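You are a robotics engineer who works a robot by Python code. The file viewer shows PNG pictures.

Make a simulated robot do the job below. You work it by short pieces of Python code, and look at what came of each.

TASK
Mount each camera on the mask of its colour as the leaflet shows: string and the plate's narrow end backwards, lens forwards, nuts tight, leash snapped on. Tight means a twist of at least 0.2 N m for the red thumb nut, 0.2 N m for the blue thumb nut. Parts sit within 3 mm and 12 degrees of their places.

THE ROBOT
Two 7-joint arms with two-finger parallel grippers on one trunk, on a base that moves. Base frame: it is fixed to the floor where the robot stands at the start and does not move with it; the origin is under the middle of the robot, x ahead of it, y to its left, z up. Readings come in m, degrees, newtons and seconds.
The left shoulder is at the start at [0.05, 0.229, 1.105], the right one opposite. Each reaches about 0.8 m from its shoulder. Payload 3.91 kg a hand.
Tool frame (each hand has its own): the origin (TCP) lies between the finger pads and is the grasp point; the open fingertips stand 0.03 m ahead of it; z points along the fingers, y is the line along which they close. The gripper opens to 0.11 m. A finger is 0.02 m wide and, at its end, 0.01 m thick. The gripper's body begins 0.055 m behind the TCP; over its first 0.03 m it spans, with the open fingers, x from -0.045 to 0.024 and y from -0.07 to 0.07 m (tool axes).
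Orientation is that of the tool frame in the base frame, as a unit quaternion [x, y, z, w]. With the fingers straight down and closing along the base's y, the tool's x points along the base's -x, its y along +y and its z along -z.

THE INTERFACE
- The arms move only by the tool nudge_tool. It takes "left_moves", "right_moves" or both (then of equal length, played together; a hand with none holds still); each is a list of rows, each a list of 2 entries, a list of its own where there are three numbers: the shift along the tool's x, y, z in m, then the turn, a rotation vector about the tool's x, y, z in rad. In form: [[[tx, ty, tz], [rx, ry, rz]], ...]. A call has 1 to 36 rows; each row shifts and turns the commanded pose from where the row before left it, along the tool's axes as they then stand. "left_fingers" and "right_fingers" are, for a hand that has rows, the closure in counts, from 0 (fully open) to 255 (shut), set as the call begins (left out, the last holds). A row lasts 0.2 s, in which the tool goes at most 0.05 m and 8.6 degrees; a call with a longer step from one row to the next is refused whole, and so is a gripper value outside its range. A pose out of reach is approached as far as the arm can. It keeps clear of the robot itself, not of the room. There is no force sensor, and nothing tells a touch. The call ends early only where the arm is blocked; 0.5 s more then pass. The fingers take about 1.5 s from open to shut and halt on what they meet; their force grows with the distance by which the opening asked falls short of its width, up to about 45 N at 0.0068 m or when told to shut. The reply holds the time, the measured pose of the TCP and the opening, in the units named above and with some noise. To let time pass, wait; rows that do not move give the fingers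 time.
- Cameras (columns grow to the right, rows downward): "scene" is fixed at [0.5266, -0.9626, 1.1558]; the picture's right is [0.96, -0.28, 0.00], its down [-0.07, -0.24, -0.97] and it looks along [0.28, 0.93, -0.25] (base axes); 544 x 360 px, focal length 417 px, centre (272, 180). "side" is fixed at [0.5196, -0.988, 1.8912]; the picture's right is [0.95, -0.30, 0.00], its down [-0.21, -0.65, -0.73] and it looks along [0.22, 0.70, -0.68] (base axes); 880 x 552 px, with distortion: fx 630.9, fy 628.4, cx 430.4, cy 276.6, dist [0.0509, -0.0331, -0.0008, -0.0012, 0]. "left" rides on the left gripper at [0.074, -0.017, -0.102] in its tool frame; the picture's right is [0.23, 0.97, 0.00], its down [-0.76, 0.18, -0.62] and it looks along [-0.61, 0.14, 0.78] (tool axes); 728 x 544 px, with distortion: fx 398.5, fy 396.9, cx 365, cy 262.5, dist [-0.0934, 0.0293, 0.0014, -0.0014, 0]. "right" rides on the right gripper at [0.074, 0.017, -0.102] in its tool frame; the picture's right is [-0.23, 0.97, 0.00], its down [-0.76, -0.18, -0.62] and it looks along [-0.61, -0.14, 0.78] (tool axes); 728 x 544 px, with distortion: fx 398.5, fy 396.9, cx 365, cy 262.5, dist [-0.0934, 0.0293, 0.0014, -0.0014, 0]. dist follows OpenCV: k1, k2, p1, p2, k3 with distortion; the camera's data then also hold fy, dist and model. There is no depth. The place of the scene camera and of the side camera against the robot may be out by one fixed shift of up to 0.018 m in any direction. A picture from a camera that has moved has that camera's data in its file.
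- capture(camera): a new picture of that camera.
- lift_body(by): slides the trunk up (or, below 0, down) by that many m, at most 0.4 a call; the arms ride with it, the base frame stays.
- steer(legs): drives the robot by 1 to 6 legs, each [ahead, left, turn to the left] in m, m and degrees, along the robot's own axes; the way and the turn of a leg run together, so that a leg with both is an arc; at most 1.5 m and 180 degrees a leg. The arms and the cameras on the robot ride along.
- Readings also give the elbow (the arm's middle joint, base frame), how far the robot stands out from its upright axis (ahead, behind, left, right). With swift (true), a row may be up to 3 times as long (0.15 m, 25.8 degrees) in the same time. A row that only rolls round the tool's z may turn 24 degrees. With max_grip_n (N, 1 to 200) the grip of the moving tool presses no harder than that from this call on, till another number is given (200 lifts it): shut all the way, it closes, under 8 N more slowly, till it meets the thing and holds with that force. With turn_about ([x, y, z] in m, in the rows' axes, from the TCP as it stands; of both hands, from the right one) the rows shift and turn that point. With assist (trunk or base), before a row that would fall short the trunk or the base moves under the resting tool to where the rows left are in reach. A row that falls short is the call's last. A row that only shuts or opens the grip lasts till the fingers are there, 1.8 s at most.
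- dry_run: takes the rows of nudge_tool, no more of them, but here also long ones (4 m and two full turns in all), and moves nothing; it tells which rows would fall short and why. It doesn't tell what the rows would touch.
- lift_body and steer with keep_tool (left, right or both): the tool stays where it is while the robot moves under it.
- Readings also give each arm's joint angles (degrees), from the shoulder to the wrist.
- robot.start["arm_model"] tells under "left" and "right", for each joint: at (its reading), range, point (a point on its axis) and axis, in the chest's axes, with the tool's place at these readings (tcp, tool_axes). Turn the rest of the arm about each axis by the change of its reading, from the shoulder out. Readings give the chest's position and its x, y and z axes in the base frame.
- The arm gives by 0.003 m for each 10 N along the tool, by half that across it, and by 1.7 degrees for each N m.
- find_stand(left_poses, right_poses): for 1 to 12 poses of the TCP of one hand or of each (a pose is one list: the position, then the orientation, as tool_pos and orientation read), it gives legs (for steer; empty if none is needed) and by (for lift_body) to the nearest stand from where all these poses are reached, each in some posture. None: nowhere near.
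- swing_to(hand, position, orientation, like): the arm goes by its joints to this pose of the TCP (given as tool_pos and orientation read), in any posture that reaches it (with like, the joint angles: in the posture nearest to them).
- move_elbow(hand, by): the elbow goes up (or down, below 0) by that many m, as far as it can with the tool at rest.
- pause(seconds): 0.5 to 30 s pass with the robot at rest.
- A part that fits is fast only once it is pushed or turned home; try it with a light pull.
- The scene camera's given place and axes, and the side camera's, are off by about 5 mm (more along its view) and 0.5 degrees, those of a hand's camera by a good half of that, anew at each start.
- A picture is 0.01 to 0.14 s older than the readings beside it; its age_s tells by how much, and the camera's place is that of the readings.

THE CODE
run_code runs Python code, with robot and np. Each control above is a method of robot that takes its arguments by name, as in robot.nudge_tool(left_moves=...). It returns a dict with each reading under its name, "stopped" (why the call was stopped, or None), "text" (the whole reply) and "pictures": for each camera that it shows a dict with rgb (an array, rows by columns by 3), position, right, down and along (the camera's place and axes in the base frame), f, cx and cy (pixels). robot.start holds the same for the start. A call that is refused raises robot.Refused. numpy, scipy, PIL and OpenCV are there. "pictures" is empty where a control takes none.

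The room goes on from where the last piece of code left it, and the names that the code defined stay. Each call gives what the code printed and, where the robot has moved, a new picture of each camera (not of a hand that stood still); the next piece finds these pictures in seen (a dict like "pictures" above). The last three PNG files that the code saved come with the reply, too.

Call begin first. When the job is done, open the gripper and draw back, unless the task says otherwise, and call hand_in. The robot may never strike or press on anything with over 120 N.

Request:
begin()

```text
The code runs in /workdir/runs/start0.
time: 0.0
left_tool_pos: [0.4734, 0.2597, 1.1275]
left_orientation: [-0.001, 1.0, 0.0, 0.0]
left_width: 0.1099
left_joint angles: [109.4, 45.2, -79.3, 85.4, -77.1, 115.2, -135.5]
left_elbow: [0.269, 0.4348, 1.1902]
right_tool_pos: [0.4017, -0.1133, 1.2292]
right_orientation: [0.001, 1.0, 0.0, -0.001]
right_width: 0.11
right_joint angles: [127.6, 26.4, -83.7, 82.4, -56.9, 115.2, -114.3]
right_elbow: [0.2764, -0.3476, 1.2804]
trunk travel left (down, up): [-0.325, 0.178]
robot x, y, heading: [0.0015, -0.0054, -0.0]
stands out: [0.522, 0.295, 0.502, 0.414]
chest position: [-0.0002, -0.0005, 1.1052]
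chest axes: [[1.0, 0.0, 0.0], [0.0, 1.0, 0.0], [0.0, 0.0, 1.0]]
at 0 s; pictures: scene, right, left, side
```

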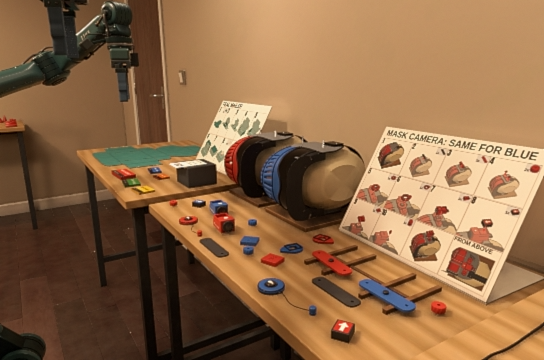

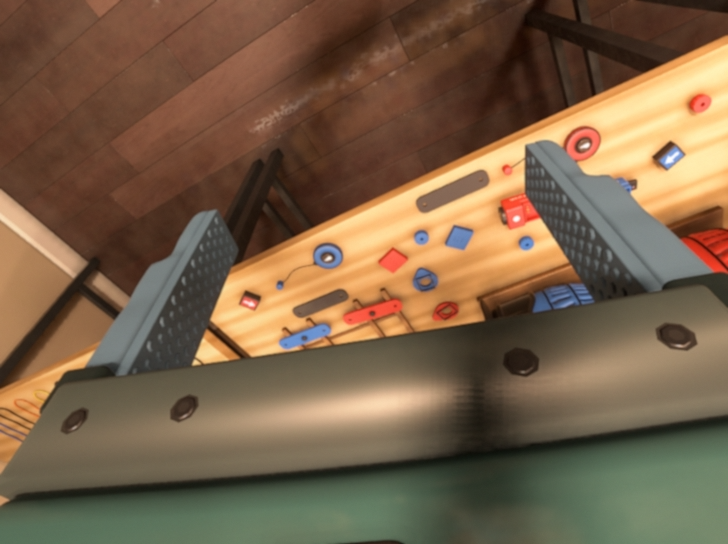

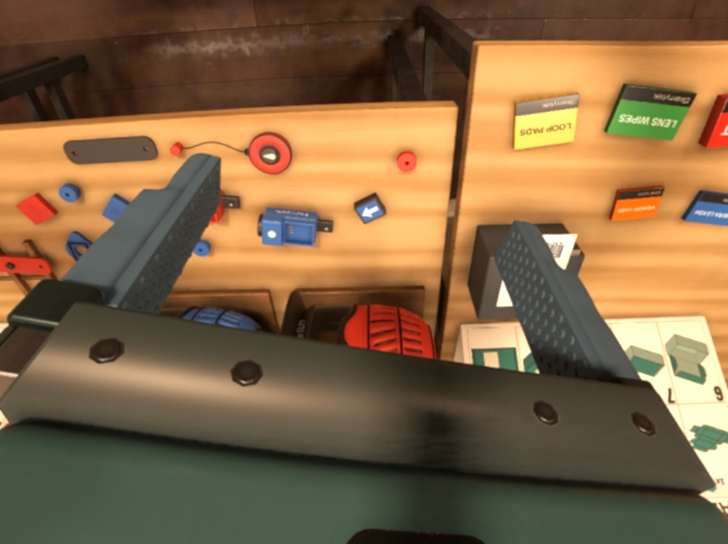

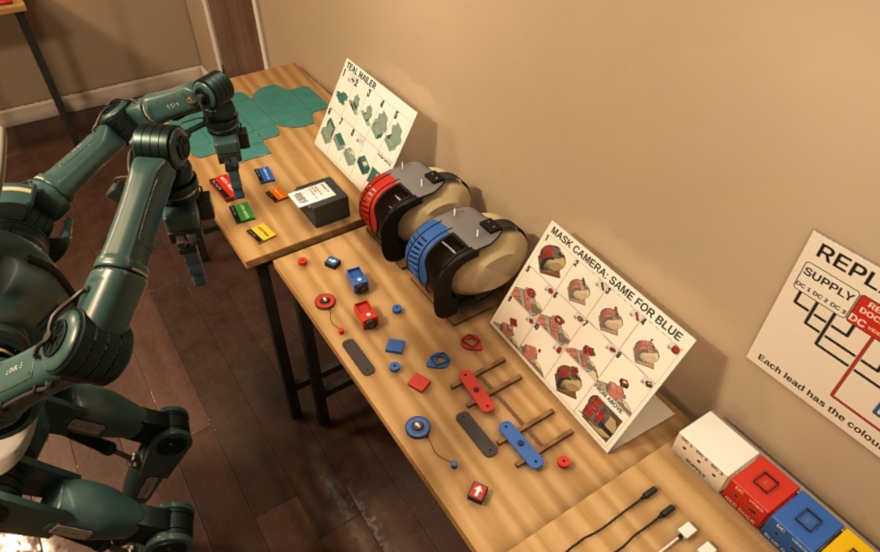

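```python
import json, os
from PIL import Image
print(robot.start.keys())
for k,v in robot.start.items():
    if k!='pictures' and k!='text': print(k, v)
for c,p in robot.start['pictures'].items():
    print(c,{k:(v if k!='rgb' else v.shape) for k,v in p.items()})
print(os.getcwd(), os.listdir('.'))
print([m for m in dir(robot) if not m.startswith('_')])
im=Image.fromarray(robot.start['pictures']['side']['rgb'])
im.crop((480,210,710,460)).resize((1150,1250),Image.LANCZOS).save('a.png')
im.crop((260,140,600,520)).resize((1360,1520),Image.LANCZOS).save('b.png')
im=Image.fromarray(robot.start['pictures']['scene']['rgb'])
im.crop((330,120,544,310)).resize((1284,1140),Image.LANCZOS).save('c.png')
```

```text
dict_keys(['stopped', 'text', 'time', 'left_tool_pos', 'left_orientation', 'left_width', 'left_joint angles', 'left_elbow', 'right_tool_pos', 'right_orientation', 'right_width', 'right_joint angles', 'right_elbow', 'trunk travel left (down, up)', 'robot x, y, heading', 'stands out', 'chest position', 'chest axes', 'pictures', 'arm_model'])
stopped None
time 0.0
left_tool_pos [0.4734, 0.2597, 1.1275]
left_orientation [-0.001, 1.0, 0.0, 0.0]
left_width 0.1099
left_joint angles [109.4, 45.2, -79.3, 85.4, -77.1, 115.2, -135.5]
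left_elbow [0.269, 0.4348, 1.1902]
right_tool_pos [0.4017, -0.1133, 1.2292]
right_orientation [0.001, 1.0, 0.0, -0.001]
right_width 0.11
right_joint angles [127.6, 26.4, -83.7, 82.4, -56.9, 115.2, -114.3]
right_elbow [0.2764, -0.3476, 1.2804]
trunk travel left (down, up) [-0.325, 0.178]
robot x, y, heading [0.0015, -0.0054, -0.0]
stands out [0.522, 0.295, 0.502, 0.414]
chest position [-0.0002, -0.0005, 1.1052]
chest axes [[1.0, 0.0, 0.0], [0.0, 1.0, 0.0], [0.0, 0.0, 1.0]]
arm_model {'left': {'at': [109.45, 45.17, -79.25, 85.38, -77.14, 115.16, -135.51], 'range': [[-66.0, 170.0], [-23.0, 147.0], [-147.0, 147.0], [2.0, 144.0], [-164.0, 164.0], [-115.0, 115.0], [-172.0, 172.0]], 'point': [[0.05, 0.1646, 0.0], [0.05, 0.229, 0.0], [0.1118, 0.295, 0.0218], [0.268, 0.435, 0.0809], [0.3423, 0.3895, 0.1258], [0.4743, 0.2603, 0.2125], [0.4742, 0.2603, 0.1575]], 'axis': [[0.0, -1.0, 0.0], [-0.3329, 0.0, 0.943], [-0.6648, -0.7092, -0.2347], [0.4518, -0.1314, -0.8824], [-0.6466, 0.6332, -0.4254], [0.6998, 0.7144, -0.0003], [0.0001, 0.0004, 1.0]], 'slides': [False, False, False, False, False, False, False], 'tcp': [0.4742, 0.2602, 0.0225], 'tool_axes': [[-1.0, -0.0015, 0.0001], [-0.0015, 1.0, -0.0004], [-0.0001, -0.0004, -1.0]]}, 'right': {'at': [127.58, 26.37, -83.65, 82.43, -56.88, 115.16, -114.31], 'range': [[-66.0, 170.0], [-23.0, 147.0], [-147.0, 147.0], [2.0, 144.0], [-164.0, 164.0], [-115.0, 115.0], [-172.0, 172.0]], 'point': [[0.05, -0.1646, 0.0], [0.05, -0.229, 0.0], [0.116, -0.2703, 0.0508], [0.2758, -0.3489, 0.1765], [0.325, -0.2809, 0.2273], [0.4012, -0.1128, 0.3141], [0.4012, -0.1128, 0.2591]], 'axis': [[0.0, -1.0, 0.0], [0.6098, 0.0, -0.7925], [0.7101, -0.4442, 0.5464], [-0.645, -0.099, 0.7577], [0.3736, 0.8242, 0.4257], [-0.9108, 0.413, -0.0003], [0.0005, 0.0004, -1.0]],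 'slides': [False, False, False, False, False, False, False], 'tcp': [0.4013, -0.1127, 0.1241], 'tool_axes': [[-1.0, 0.0013, -0.0005], [0.0013, 1.0, 0.0004], [0.0005, 0.0004, -1.0]]}}
scene {'position': array([ 0.5266, -0.9626,  1.1558]), 'right': array([ 0.9586, -0.2849,  0.    ]), 'down': array([-0.0722, -0.2429, -0.9674]), 'along': array([ 0.2756,  0.9273, -0.2534]), 'f': 417.0, 'cx': 272.0, 'cy': 180.0, 'age_s': 0.069, 'rgb': (360, 544, 3)}
right {'position': array([ 0.3296, -0.0948,  1.3302]), 'right': array([2.277e-01, 9.737e-01, 5.000e-04]), 'down': array([ 0.7618, -0.1784,  0.6228]), 'along': array([ 0.6065, -0.1414, -0.7824]), 'f': 398.5, 'cx': 365.0, 'cy': 262.5, 'fy': 396.9, 'dist': array([-0.0934,  0.0293,  0.0014, -0.0014,  0.    ]), 'model': 'radial', 'age_s': 0.033, 'rgb': (544, 728, 3)}
left {'position': array([0.4018, 0.2423, 1.2298]), 'right': array([-0.2291,  0.9734, -0.0015]), 'down': array([0.7608, 0.18  , 0.6235]), 'along': array([ 0.6072,  0.1417, -0.7819]), 'f': 398.5, 'cx': 365.0, 'cy': 262.5, 'fy': 396.9, 'dist': array([-0.0934,  0.0293,  0.0014, -0.0014,  0.    ]), 'model': 'radial', 'age_s': 0.027, 'rgb': (544, 728, 3)}
side {'position': array([ 0.5196, -0.988 ,  1.8912]), 'right': array([ 0.9523, -0.305 ,  0.    ]), 'down': array([-0.2081, -0.6497, -0.7311]), 'along': array([ 0.223 ,  0.6963, -0.6822]), 'f': 630.9, 'cx': 430.4, 'cy': 276.6, 'fy': 628.4, 'dist': array([ 0.0509, -0.0331, -0.0008, -0.0012,  0.    ]), 'model': 'radial', 'age_s': 0.068, 'rgb': (552, 880, 3)}
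/workdir/runs/start0 ['now.json', '.link', '.new', '.mark', '.shown', 'printed.txt', 'pics']
['Refused', 'start']
at 0 s; pictures: a.png, b.png, c.png
```

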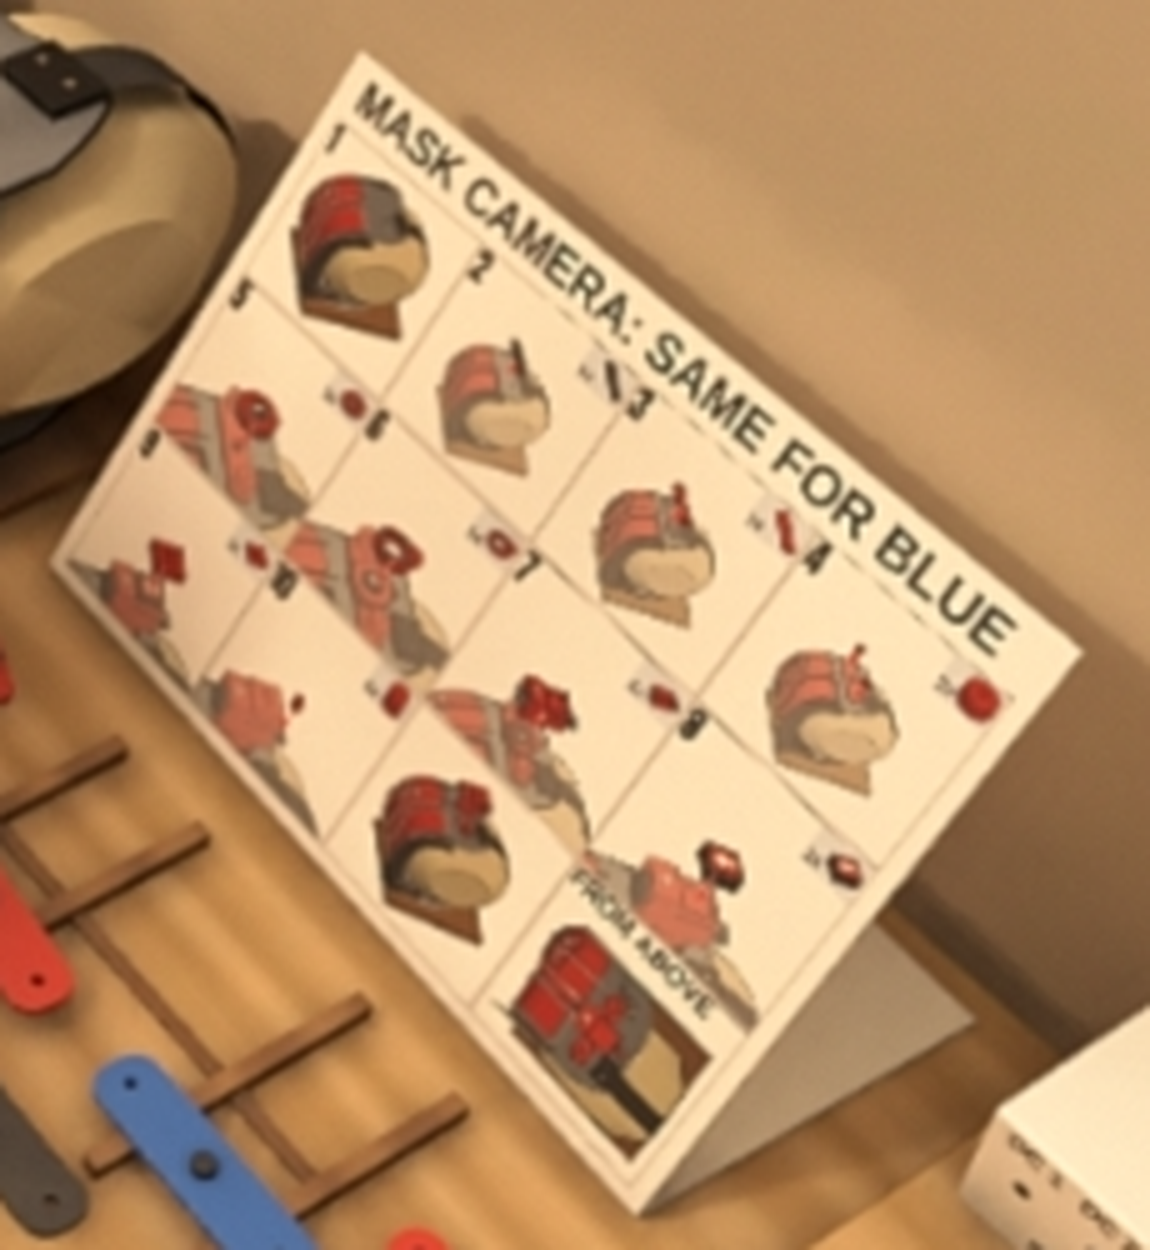

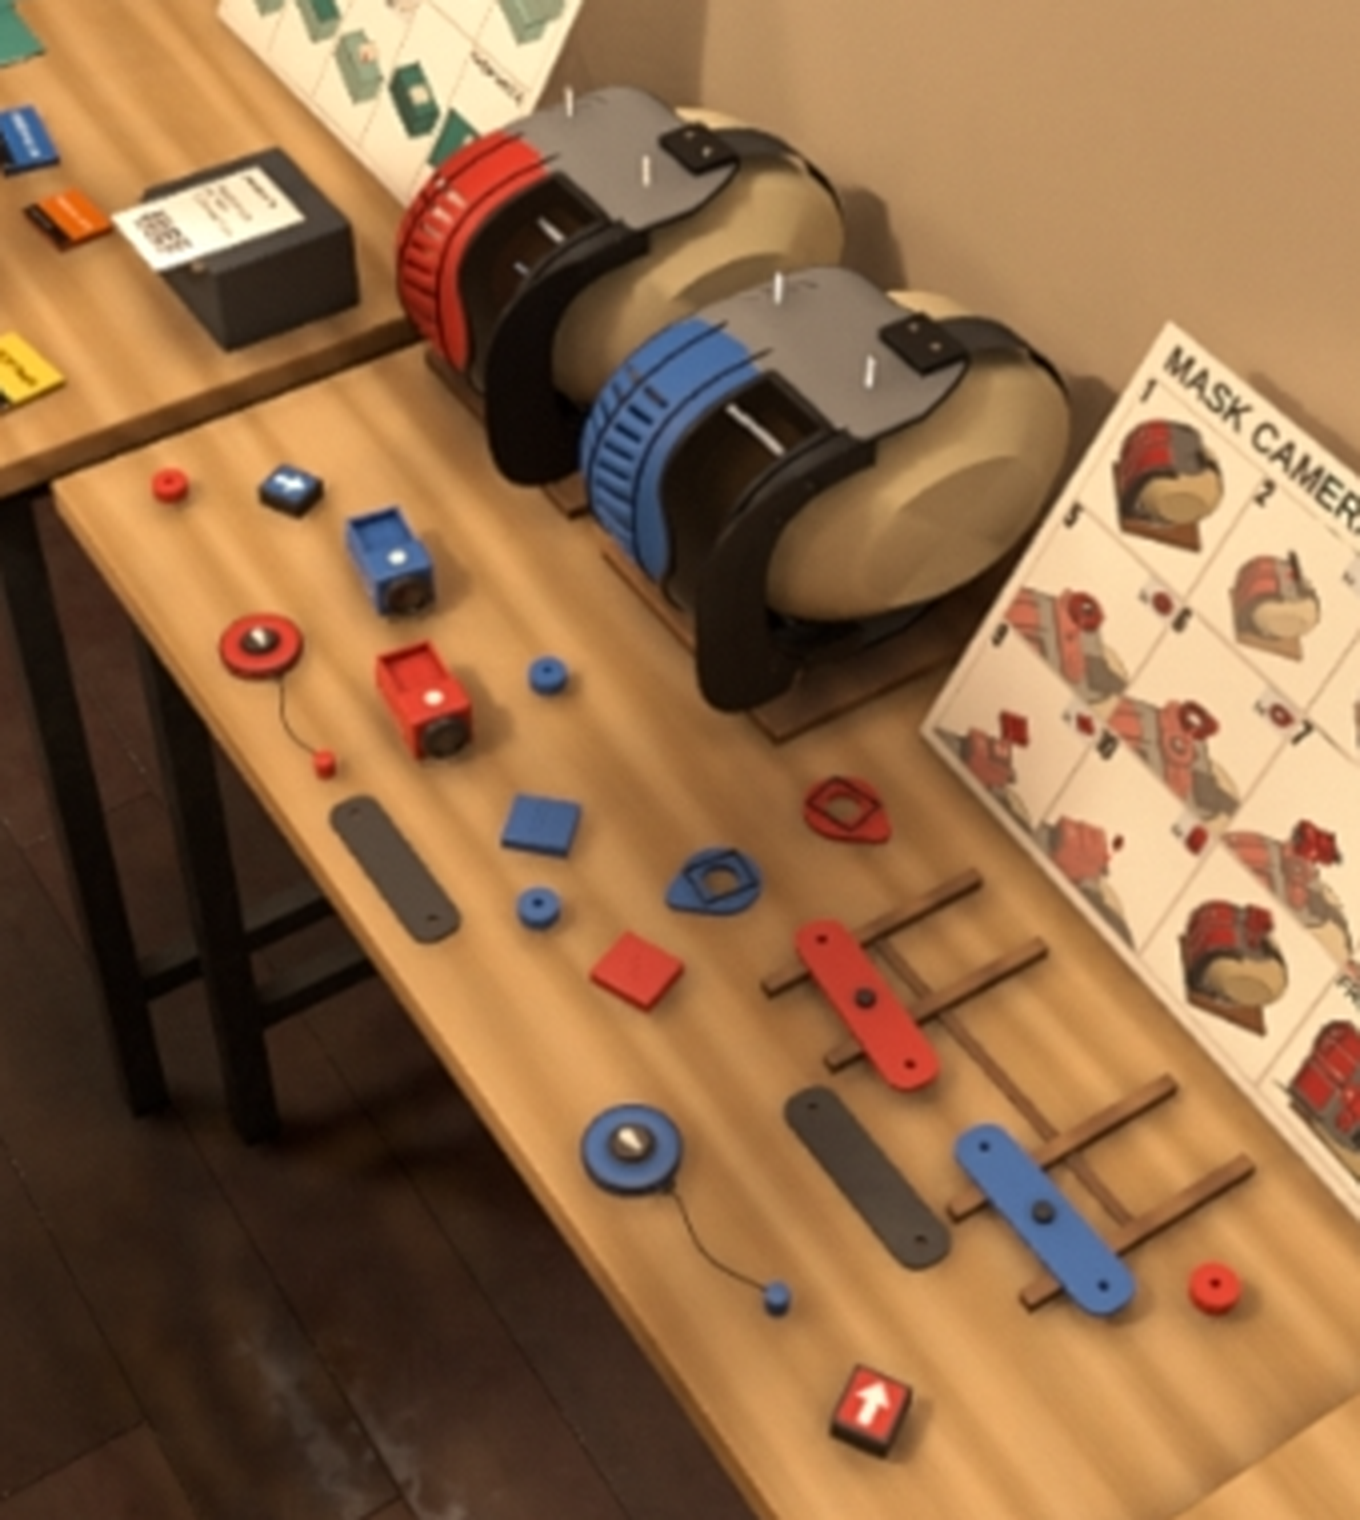

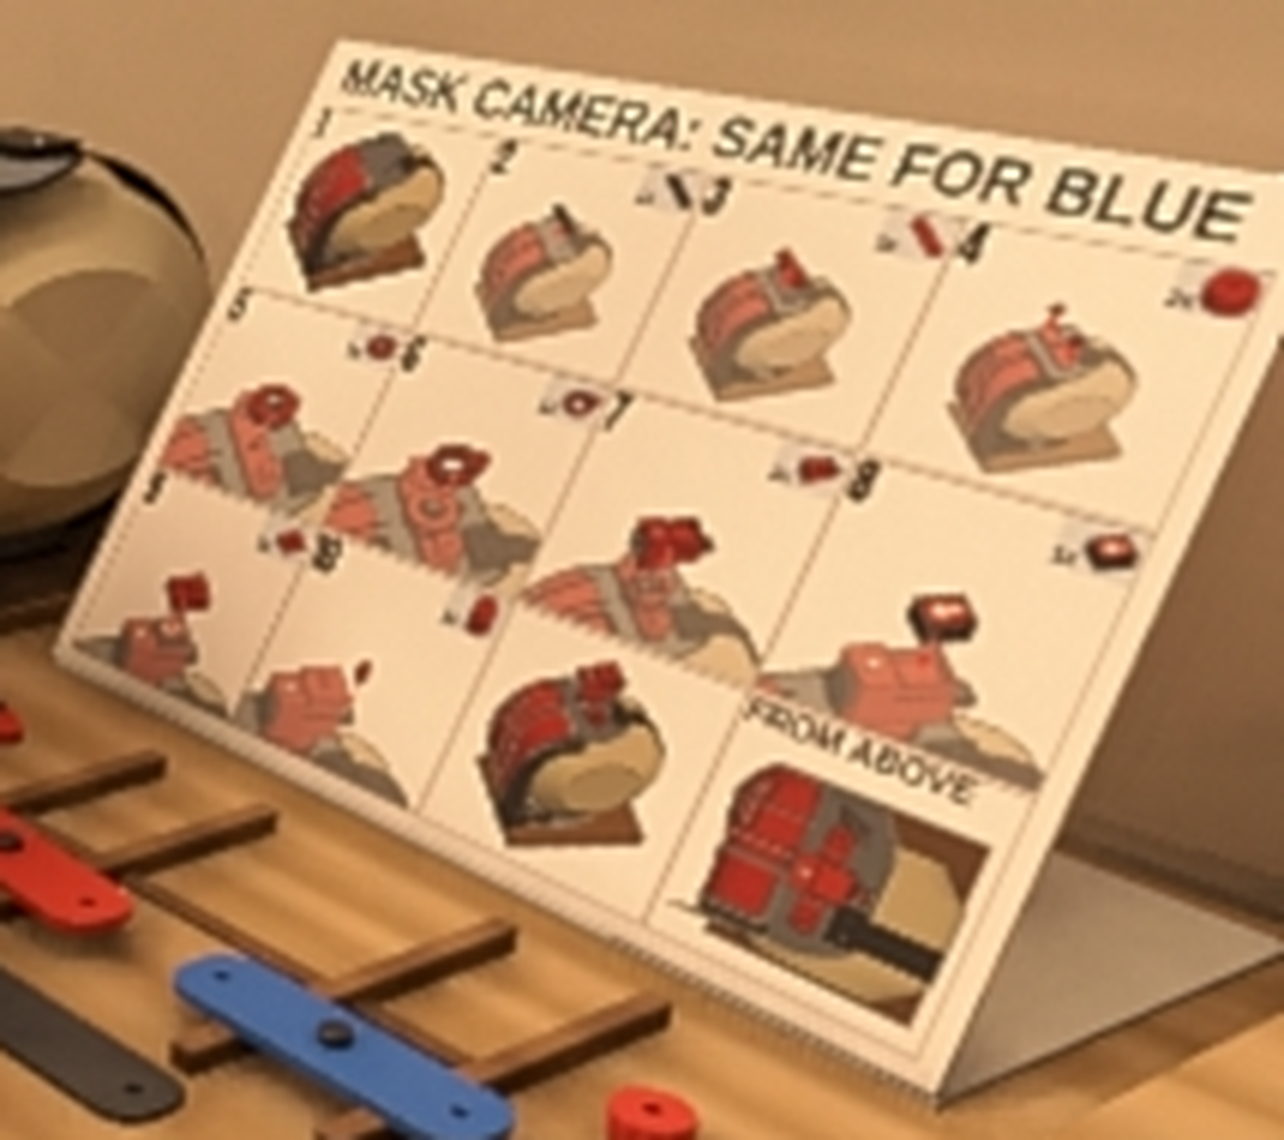

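```python
import cv2, time
from scipy.spatial.transform import Rotation as Rot
from PIL import Image, ImageDraw
np.set_printoptions(precision=4, suppress=True, linewidth=160)
def Kof(c): return np.array([[c['f'],0,c['cx']],[0,c.get('fy',c['f']),c['cy']],[0,0,1.]])
def Dof(c): return np.array(c.get('dist',np.zeros(5)),float)
def Rof(c):
    M=np.stack([c['right'],c['down'],c['along']],1); U,_,Vt=np.linalg.svd(M); return U@Vt
def ray(c,u,v):
    p=cv2.undistortPointsIter(np.array([[[u,v]]],float),Kof(c),Dof(c),None,None,(3,50,1e-9))[0,0]
    d=Rof(c)@np.array([p[0],p[1],1.]); return d/np.linalg.norm(d)
def proj(c,P):
    P=np.atleast_2d(np.array(P,float)); Q=(P-c['position'])@Rof(c)
    x=Q[:,0]/Q[:,2]; y=Q[:,1]/Q[:,2]; k1,k2,p1,p2,k3=Dof(c); r2=x*x+y*y
    rad=1+k1*r2+k2*r2**2+k3*r2**3
    xd=x*rad+2*p1*x*y+p2*(r2+2*x*x); yd=y*rad+p1*(r2+2*y*y)+2*p2*x*y
    return np.stack([c['f']*xd+c['cx'],c.get('fy',c['f'])*yd+c['cy']],1)
def onz(c,u,v,z):
    d=ray(c,u,v); return c['position']+d*(z-c['position'][2])/d[2]
def tri(obs):
    A=np.zeros((3,3)); b=np.zeros(3)
    for c,u,v in obs:
        d=ray(c,u,v); M=np.eye(3)-np.outer(d,d); A+=M; b+=M@c['position']
    P=np.linalg.solve(A,b)
    return P,[round(float(np.linalg.norm(proj(c,P)[0]-[u,v])),1) for c,u,v in obs]
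S0=robot.start['pictures']
sc,sd,L0,R0=S0['scene'],S0['side'],S0['left'],S0['right']
def B(x,y): return (260+x/4,140+y/4)
print('blue nut', tri([(sd,*B(548,672)),(sc,252,221),(R0,527,243),(L0,202,247)]))
print('red nut', tri([(sd,*B(170,482)),(sc,173,202),(R0,700,102),(L0,407,160)]))
print('red nut2', tri([(sd,*B(1214,1283)),(sc,438,305)]))
print('blue nut2', tri([(sd,*B(538,903)),(sc,247,249),(R0,421,237),(L0,69,191)]))
print('red batt', tri([(sd,*B(872,1402)),(sc,343,327),(R0,249,299)]))
print('leaflet TL', tri([(sd,480+361/5,210+52/5),(sc,330+338/6,120+40/6)]))
print('leaflet BR', tri([(sd,480+640/5,210+1215/5),(sc,330+938/6,120+1105/6)]))
print('leaflet BL', tri([(sd,480+52/5,210+565/5),(sc,330+55/6,120+660/6)]))
im=Image.fromarray(sc['rgb']); im.crop((150,110,390,350)).resize((1440,1440),Image.LANCZOS).save('a.png')
print(open('now.json').read()[:600]); print(os.listdir('pics'))
```

```text
blue nut (array([0.7831, 0.0876, 0.7621]), [3.8, 2.0, 4.9, 4.4])
red nut (array([0.5875, 0.3426, 0.7557]), [2.7, 1.5, 5.0, 5.6])
red nut2 (array([ 0.9749, -0.4359,  0.7709]), [1.4, 1.7])
blue nut2 (array([ 0.7275, -0.0926,  0.7634]), [3.5, 2.5, 4.3, 4.1])
red batt (array([ 0.797 , -0.4394,  0.7666]), [3.2, 1.9, 2.9])
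leaflet TL (array([1.1247, 0.0003, 1.014 ]), [0.4, 0.3])
leaflet BR (array([ 1.0727, -0.441 ,  0.7587]), [1.3, 1.6])
leaflet BL (array([ 0.9833, -0.0319,  0.7531]), [1.2, 1.2])
{"scene": "pics/001_scene", "right": "pics/001_right", "left": "pics/001_left", "side": "pics/001_side"}
['001_scene.png', '001_right.png', '000_scene.png', '000_left.json', '001_right.json', '000_left.png', '000_scene.json', '001_side.png', '001_side.json', '000_right.png', '001_left.png', '001_left.json', '000_side.json', '001_scene.json', '000_right.json', '000_side.png']
at 0 s; pictures: a.png
```

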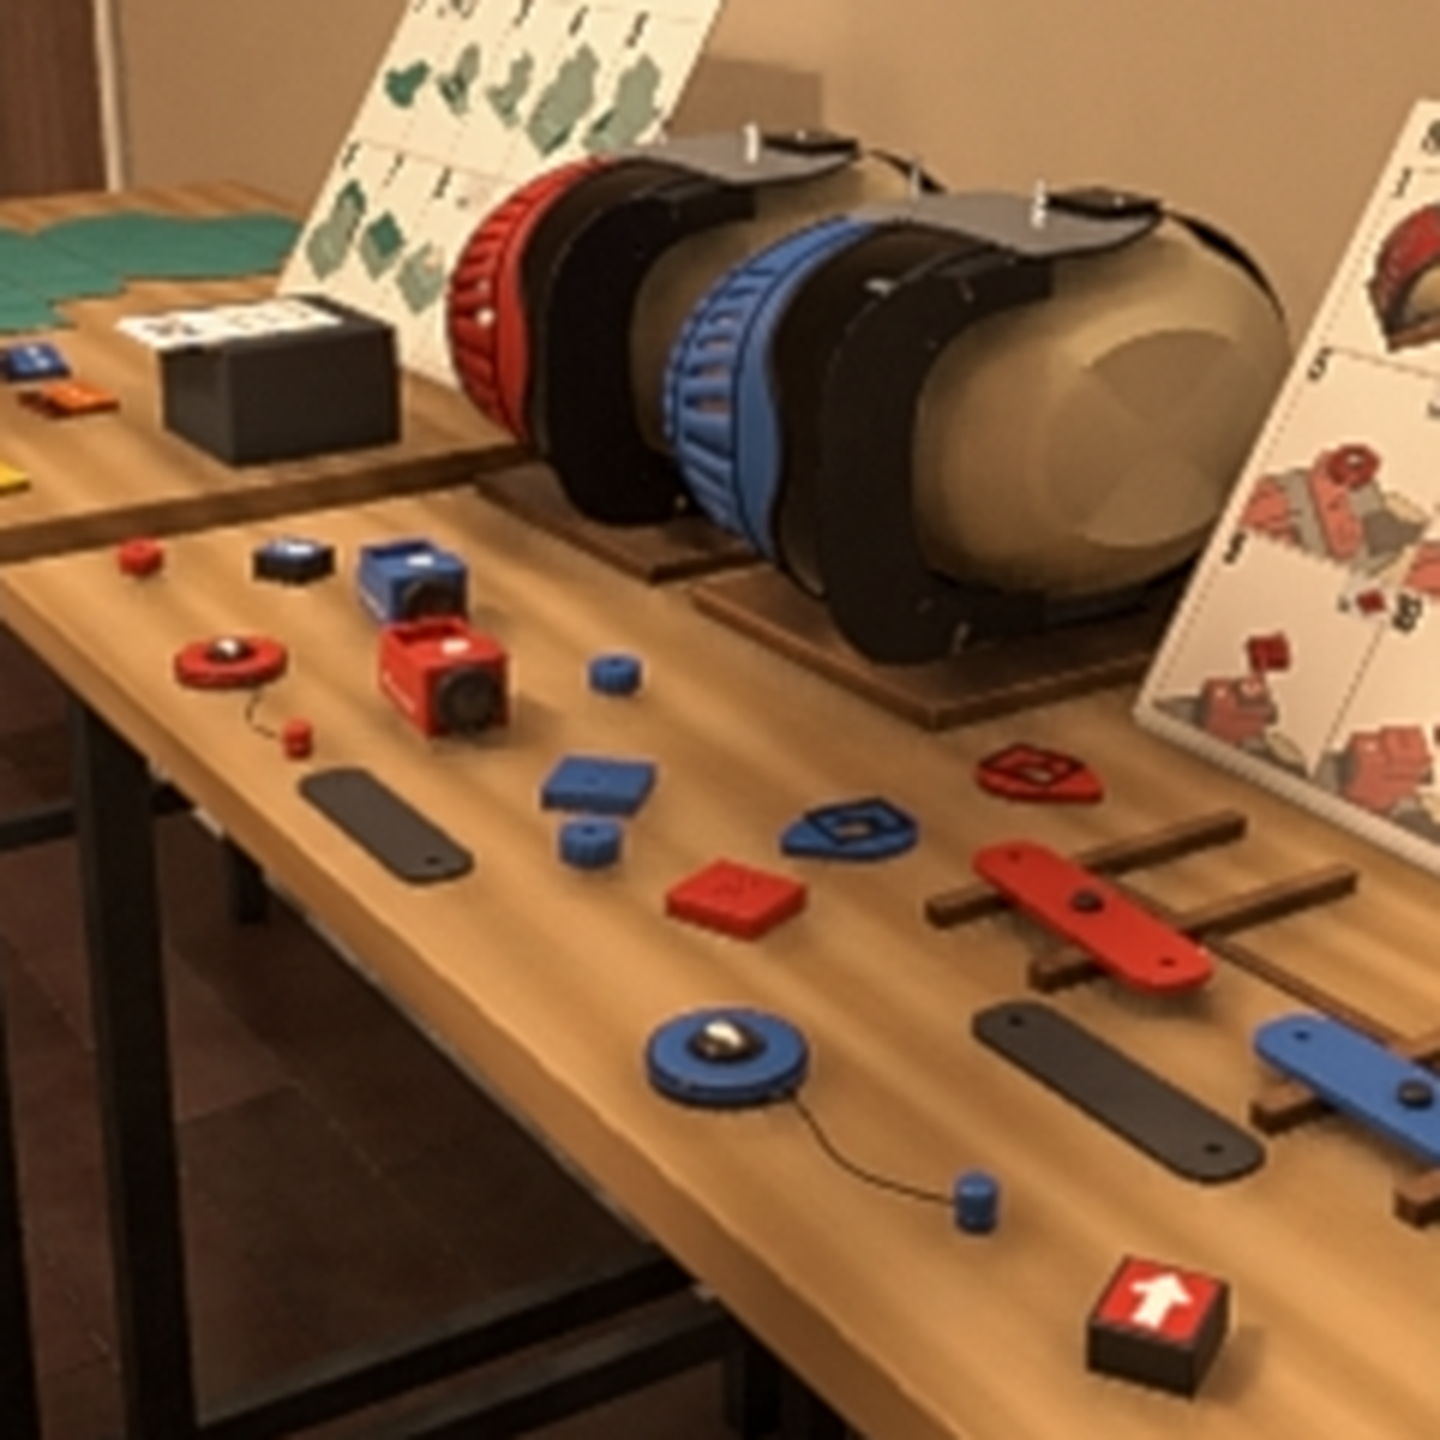

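```python
def ortho(c,z,x0,x1,y0,y1,res=0.001,Rz=0.0,org=(0,0)):
    # picture: up = +x, left = +y (in a frame turned by Rz about org)
    xs=np.arange(x1,x0,-res); ys=np.arange(y1,y0,-res)
    X,Y=np.meshgrid(xs,ys,indexing='ij')
    cs,sn=np.cos(Rz),np.sin(Rz)
    P=np.stack([org[0]+cs*X-sn*Y,org[1]+sn*X+cs*Y,np.full_like(X,z)],-1).reshape(-1,3)
    uv=proj(c,P).reshape(X.shape+(2,)).astype(np.float32)
    Q=(P-c['position'])@Rof(c); bad=((Q[:,2]<0.02)|(np.hypot(Q[:,0],Q[:,1])>1.6*Q[:,2])).reshape(X.shape)
    uv[bad]=-10
    return cv2.remap(c['rgb'],uv[...,0],uv[...,1],cv2.INTER_CUBIC)
o=ortho(sd,0.755,0.0,1.3,-0.7,0.7,0.001)
im=Image.fromarray(o); d=ImageDraw.Draw(im)
for x in np.arange(0,1.31,0.1):
    r=(1.3-x)/0.001; d.line([(0,r),(15,r)],fill='yellow'); d.text((18,r-5),'%.1f'%x,fill='yellow')
for y in np.arange(-0.7,0.71,0.1):
    q=(0.7-y)/0.001; d.line([(q,0),(q,15)],fill='yellow'); d.text((q-8,18),'%.1f'%y,fill='yellow')
im.save('a.png')
def C(x,y): return (150+x/6,110+y/6)
print('blue stud R', tri([(sd,*B(870,360)),(sc,*C(1040,183))]))
print('blue stud L', tri([(sd,*B(779,274)),(sc,*C(913,160))]))
print('red stud R', tri([(sd,*B(646,158)),(sc,*C(751,128))]))
a=onz(sd,*B(55,482),0.75); b=onz(sd,*B(775,1500),0.75); print(a,b,np.degrees(np.arctan2(b[0]-a[0],a[1]-b[1])))
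```

```text
blue stud R (array([0.9735, 0.0645, 0.9745]), [1.0, 0.9])
blue stud L (array([0.9512, 0.1632, 0.9712]), [0.4, 0.4])
red stud R (array([0.9131, 0.309 , 0.9685]), [0.7, 0.6])
[0.5072 0.3676 0.75  ] [ 0.7337 -0.464   0.75  ] 15.234409458356396
at 0 s; pictures: a.png
```

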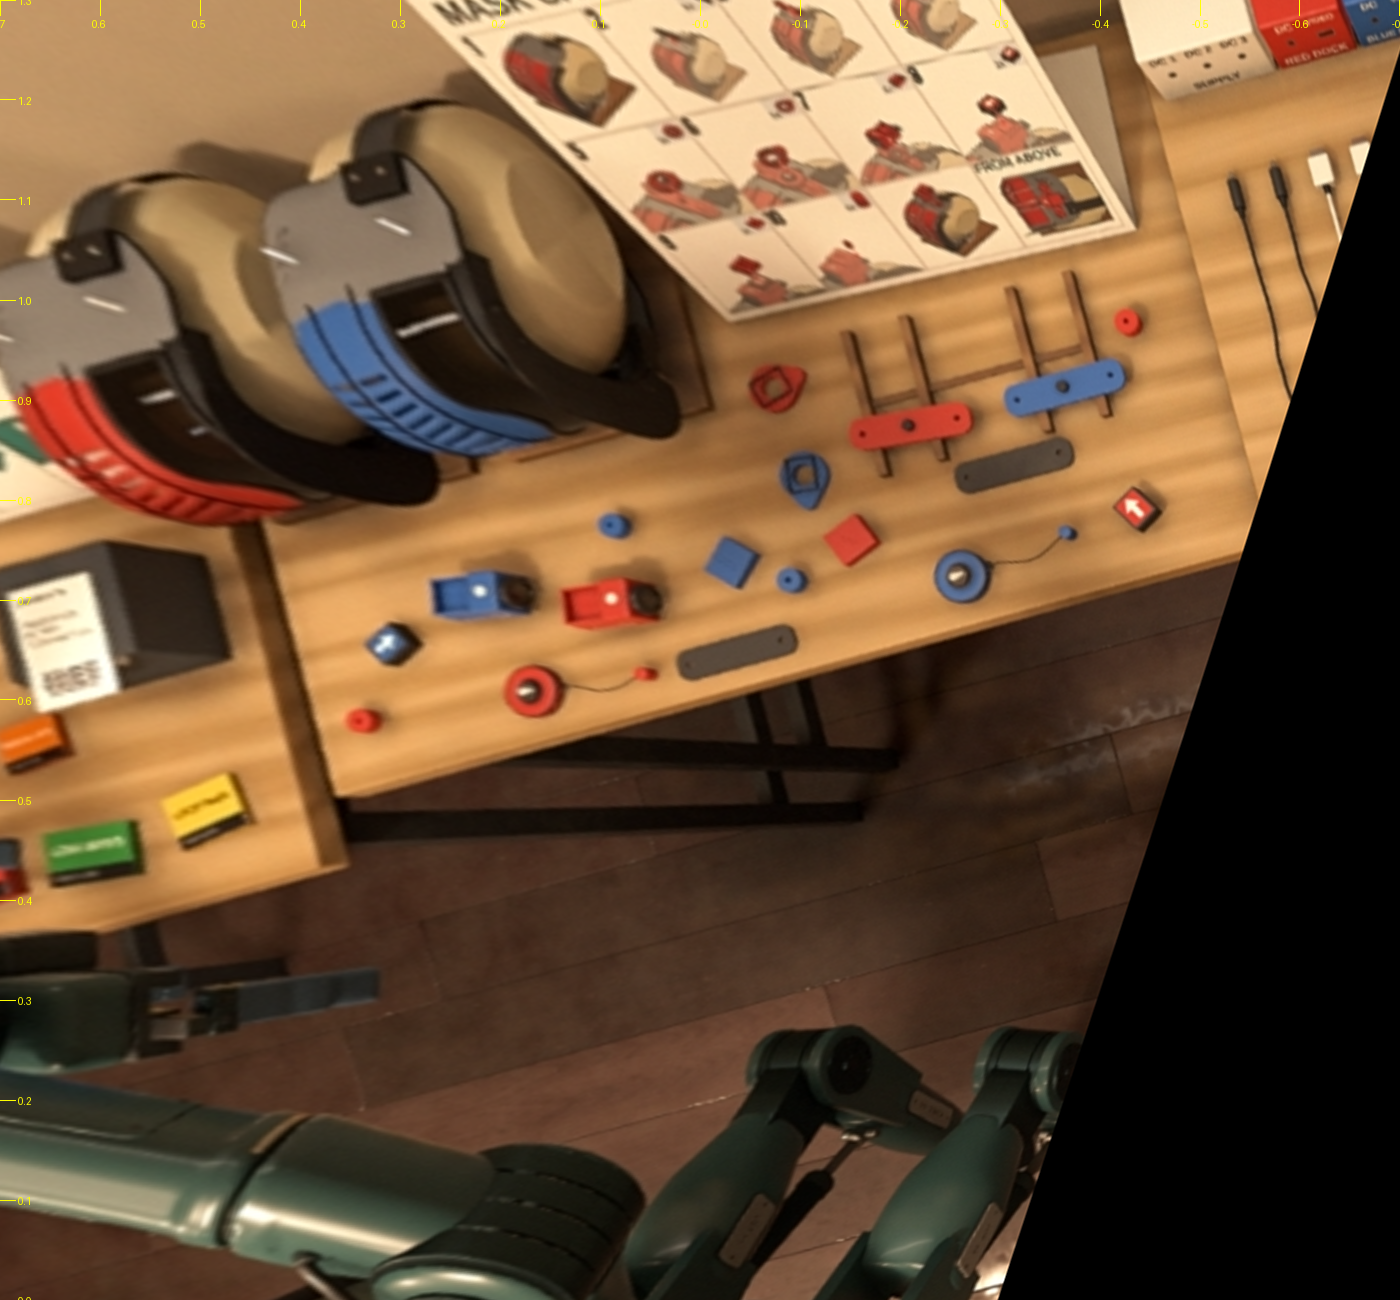

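```python
ST={'last':robot.start}
def upd(r):
    if 'left_tool_pos' in r: ST['last']=r
    if r.get('stopped'): print('STOPPED:',r['stopped'])
    return r
def pose(h,r=None):
    r=r or ST['last']; return np.array(r[h+'_tool_pos'],float), Rot.from_quat(r[h+'_orientation']).as_matrix()
TH=np.radians(15.0)
def Rz(a): return Rot.from_euler('z',a,degrees=True).as_matrix()
def Ry(a): return Rot.from_euler('y',a,degrees=True).as_matrix()
def Rx(a): return Rot.from_euler('x',a,degrees=True).as_matrix()
RT=Rz(15.0)
def W(d,l,z): return RT@np.array([d,l,z],float)      # table frame -> base
def T(p): return RT.T@np.array(p,float)              # base -> table frame
DOWN=np.diag([-1.,1,-1])
def ori(yaw=0,pitch=0,roll=0):
    # yaw in table frame; pitch>0: the fingers point ahead
    return RT@Rz(yaw)@Ry(-pitch)@Rx(roll)@DOWN
def ypr(R):
    e=Rot.from_matrix(RT.T@R@DOWN.T).as_euler('ZYX',degrees=True); return np.array([e[0],-e[1],e[2]])
def show(r=None):
    r=r or ST['last']
    for h in ('left','right'):
        p,R=pose(h,r); print(h,'T',T(p),'ypr',ypr(R).round(2),'w',r[h+'_width'],'q',r[h+'_joint angles'])
    b=r['robot x, y, heading']; print('base T',T([b[0],b[1],0])[:2],'head',b[2],'chest',T(r['chest position']),'t',r['time'])
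def mkrows(p0,R0,way,step=0.03,rstep=6.0):
    rows=[]; p,R=p0.copy(),R0.copy()
    for p1,R1 in way:
        rv=Rot.from_matrix(R.T@R1).as_rotvec(); n=max(1,int(np.ceil(np.linalg.norm(p1-p)/step-1e-9)),int(np.ceil(np.degrees(np.linalg.norm(rv))/rstep-1e-9)))
        dp=(p1-p)/n; dR=Rot.from_rotvec(rv/n).as_matrix()
        for i in range(n):
            rows.append([list(map(float,R.T@dp)),list(map(float,rv/n))]); R=R@dR; p=p+dp
    return rows
def quat(R): return list(map(float,Rot.from_matrix(R).as_quat()))
r=upd(robot.lift_body(by=0.08)); print(r['text'])
t=W(0.25,-0.15,0)
r=upd(robot.steer(legs=[[0,0,15],[0.25,-0.15,0]])); print(r['text']); show()
```

```text
time: 1.5
left_tool_pos: [0.4746, 0.2605, 1.2058]
left_orientation: [-0.001, 1.0, 0.0, 0.0]
left_width: 0.1099
left_joint angles: [109.1, 45.2, -79.0, 85.5, -77.4, 115.2, -135.4]
left_elbow: [0.2682, 0.4344, 1.2664]
right_tool_pos: [0.4022, -0.1128, 1.3076]
right_orientation: [0.001, 1.0, 0.0, -0.001]
right_width: 0.11
right_joint angles: [127.4, 26.5, -83.6, 82.7, -57.0, 115.0, -114.2]
right_elbow: [0.2753, -0.3476, 1.3607]
trunk travel left (down, up): [-0.405, 0.098]
robot x, y, heading: [0.0015, -0.0054, -0.0]
stands out: [0.523, 0.295, 0.502, 0.414]
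chest position: [-0.0003, 0.0009, 1.1866]
chest axes: [[1.0, 0.0, -0.0003], [0.0, 1.0, 0.0], [0.0003, 0.0, 1.0]]
time: 4.7
left_tool_pos: [0.6709, 0.2915, 1.2062]
left_orientation: [-0.128, 0.992, 0.0, 0.0]
left_width: 0.1099
left_joint angles: [109.2, 45.2, -78.9, 85.5, -77.3, 115.2, -135.5]
left_elbow: [0.4276, 0.4081, 1.263]
right_tool_pos: [0.6953, -0.0871, 1.3086]
right_orientation: [-0.127, 0.992, 0.0, 0.0]
right_width: 0.11
right_joint angles: [127.5, 26.4, -83.6, 82.6, -56.9, 115.1, -114.2]
right_elbow: [0.6318, -0.346, 1.362]
trunk travel left (down, up): [-0.406, 0.097]
robot x, y, heading: [0.2774, -0.076, 14.4]
stands out: [0.523, 0.295, 0.502, 0.415]
chest position: [0.2782, -0.0794, 1.1849]
chest axes: [[0.9675, 0.2528, -0.0004], [-0.2528, 0.9675, 0.0003], [0.0005, -0.0002, 1.0]]
left T [0.7235 0.1079 1.2062] ypr [-0.3 -0.   0. ] w 0.1099 q [109.2, 45.2, -78.9, 85.5, -77.3, 115.2, -135.5]
right T [ 0.6491 -0.2641  1.3086] ypr [-0.41 -0.    0.  ] w 0.11 q [127.5, 26.4, -83.6, 82.6, -56.9, 115.1, -114.2]
base T [ 0.2483 -0.1452] head 14.4 chest [ 0.2482 -0.1487  1.1849] t 4.7
at 5 s; pictures: scene, right, left, side
```

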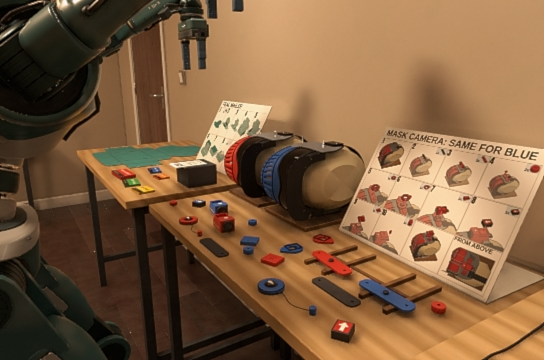

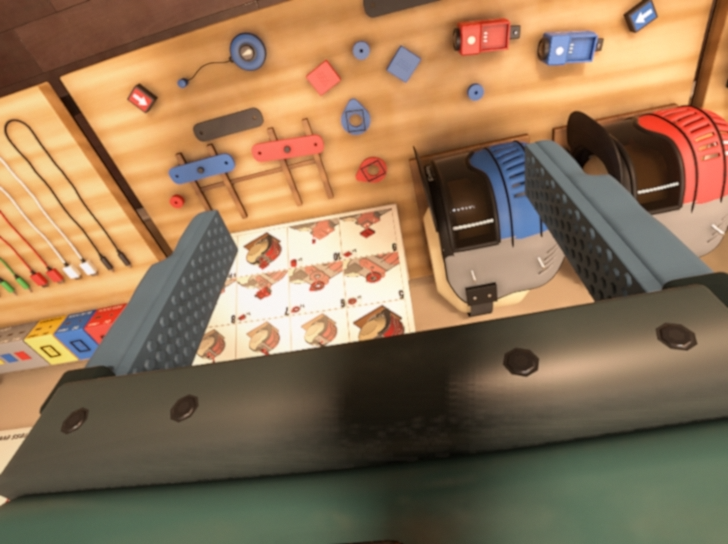

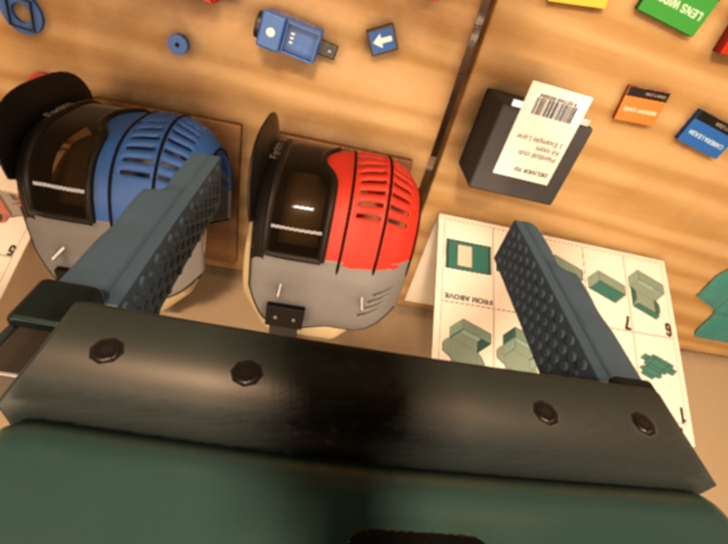

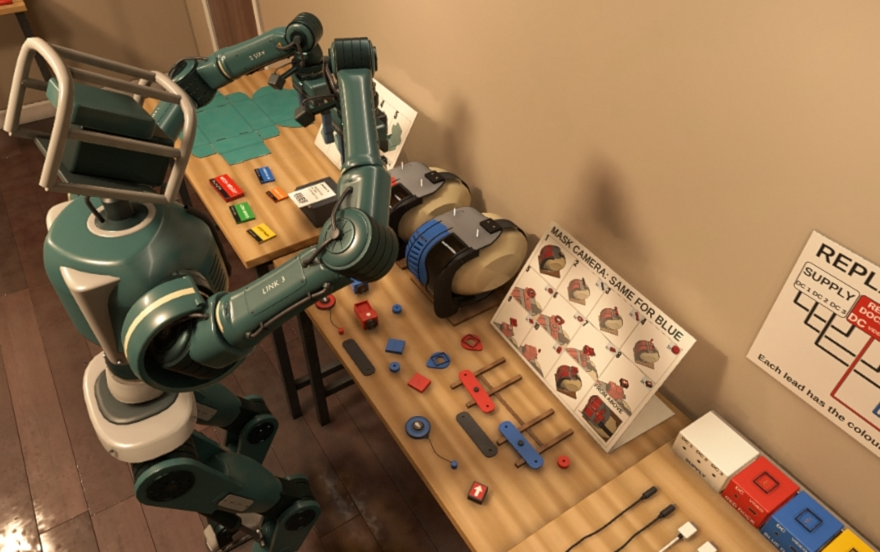

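```python
CAM={}
for h in ('left','right'):
    p,R=pose(h,robot.start); c=S0[h]
    CAM[h]=dict(t=R.T@(c['position']-p),R=R.T@Rof(c)); print(h,CAM[h]['t'],'\n',CAM[h]['R'].T)
def camat(h,p,R):
    c=dict(S0[h]); M=R@CAM[h]['R']; c.update(position=p+R@CAM[h]['t'],right=M[:,0],down=M[:,1],along=M[:,2]); return c
def lookpose(h,target,dist,R,px=(372,170)):
    c=camat(h,np.zeros(3),R); d=ray(c,*px); return np.array(target)-dist*d-c['position']
def play(h,rows,**kw):
    r=None
    for i in range(0,len(rows),36):
        r=upd(robot.nudge_tool(**{h+'_moves':rows[i:i+36]},**kw))
        if r.get('stopped'): break
    return r
def go(h,way,step=0.04,rstep=7.5,fingers=None,**kw):
    if isinstance(way,tuple): way=[way]
    p,R=pose(h); rows=mkrows(p,R,way,step,rstep)
    if fingers is not None: kw[h+'_fingers']=int(fingers)
    r=play(h,rows,**kw); p,R=pose(h)
    print(h,'at',T(p),ypr(R).round(2),'err mm',(1000*T(p-way[-1][0])).round(1),'w',r[h+'_width'])
    return r
def dry(h,way):
    if isinstance(way,tuple): way=[way]
    p,R=pose(h); rows=mkrows(p,R,way,0.1,20)
    r=robot.dry_run(**{h+'_moves':rows}); return r['text']
def cap(c):
    r=robot.capture(camera=c); upd(r); return r['pictures'][c]
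def nat(c,box=(0,0,728,380),s=2):
    im=Image.fromarray(c['rgb']).crop(box); im=im.resize((int(im.width*s),int(im.height*s)),Image.LANCZOS); return im.rotate(180)
R=ori(-3,42); p=lookpose('right',W(1.005,-0.497,0.885),0.38,R); print(T(p))
print(dry('right',(p,R)))
```

```text
left [ 0.0716 -0.0173 -0.1023] 
 [[ 0.2271  0.9739  0.0015]
 [-0.7612  0.1785 -0.6235]
 [-0.6075  0.1405  0.7818]]
right [ 0.0723  0.0184 -0.1009] 
 [[-0.2257  0.9742 -0.0009]
 [-0.7609 -0.1769 -0.6243]
 [-0.6084 -0.1402  0.7812]]
[ 0.7783 -0.4733  1.006 ]
every row is in reach
at 5 s; pictures: scene, side
```

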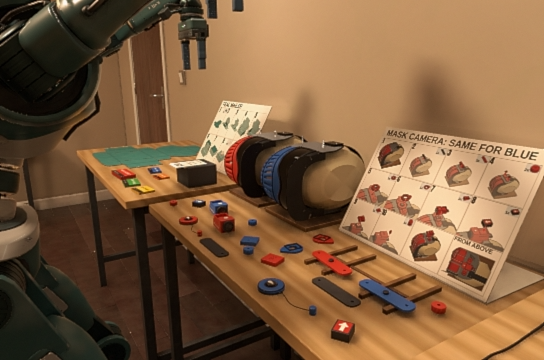

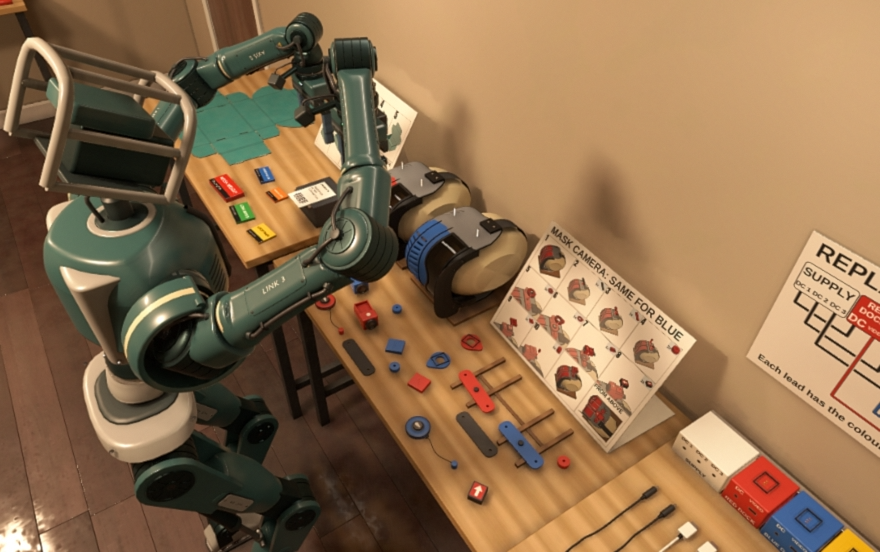

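```python
R=ori(-3,42); p=lookpose('right',W(1.005,-0.497,0.885),0.38,R)
r=go('right',(p,R)); print(r['pictures'].keys())
c=cap('right'); LF=[c]
nat(c).save('a.png'); show()
```

```text
right at [ 0.7769 -0.4731  1.005 ] [-3.08 42.    0.34] err mm [-1.4  0.2 -1. ] w 0.11
dict_keys([])
left T [0.7234 0.1081 1.2063] ypr [-0.3 -0.   0. ] w 0.1099 q [109.1, 45.2, -78.9, 85.5, -77.3, 115.2, -135.5]
right T [ 0.7769 -0.4731  1.005 ] ypr [-3.08 42.    0.34] w 0.11 q [99.7, 68.3, -109.1, 113.9, -128.1, 54.4, -116.9]
base T [ 0.2486 -0.1454] head 14.4 chest [ 0.2482 -0.1486  1.1851] t 7.3
at 7 s; pictures: scene, right, side, a.png
```

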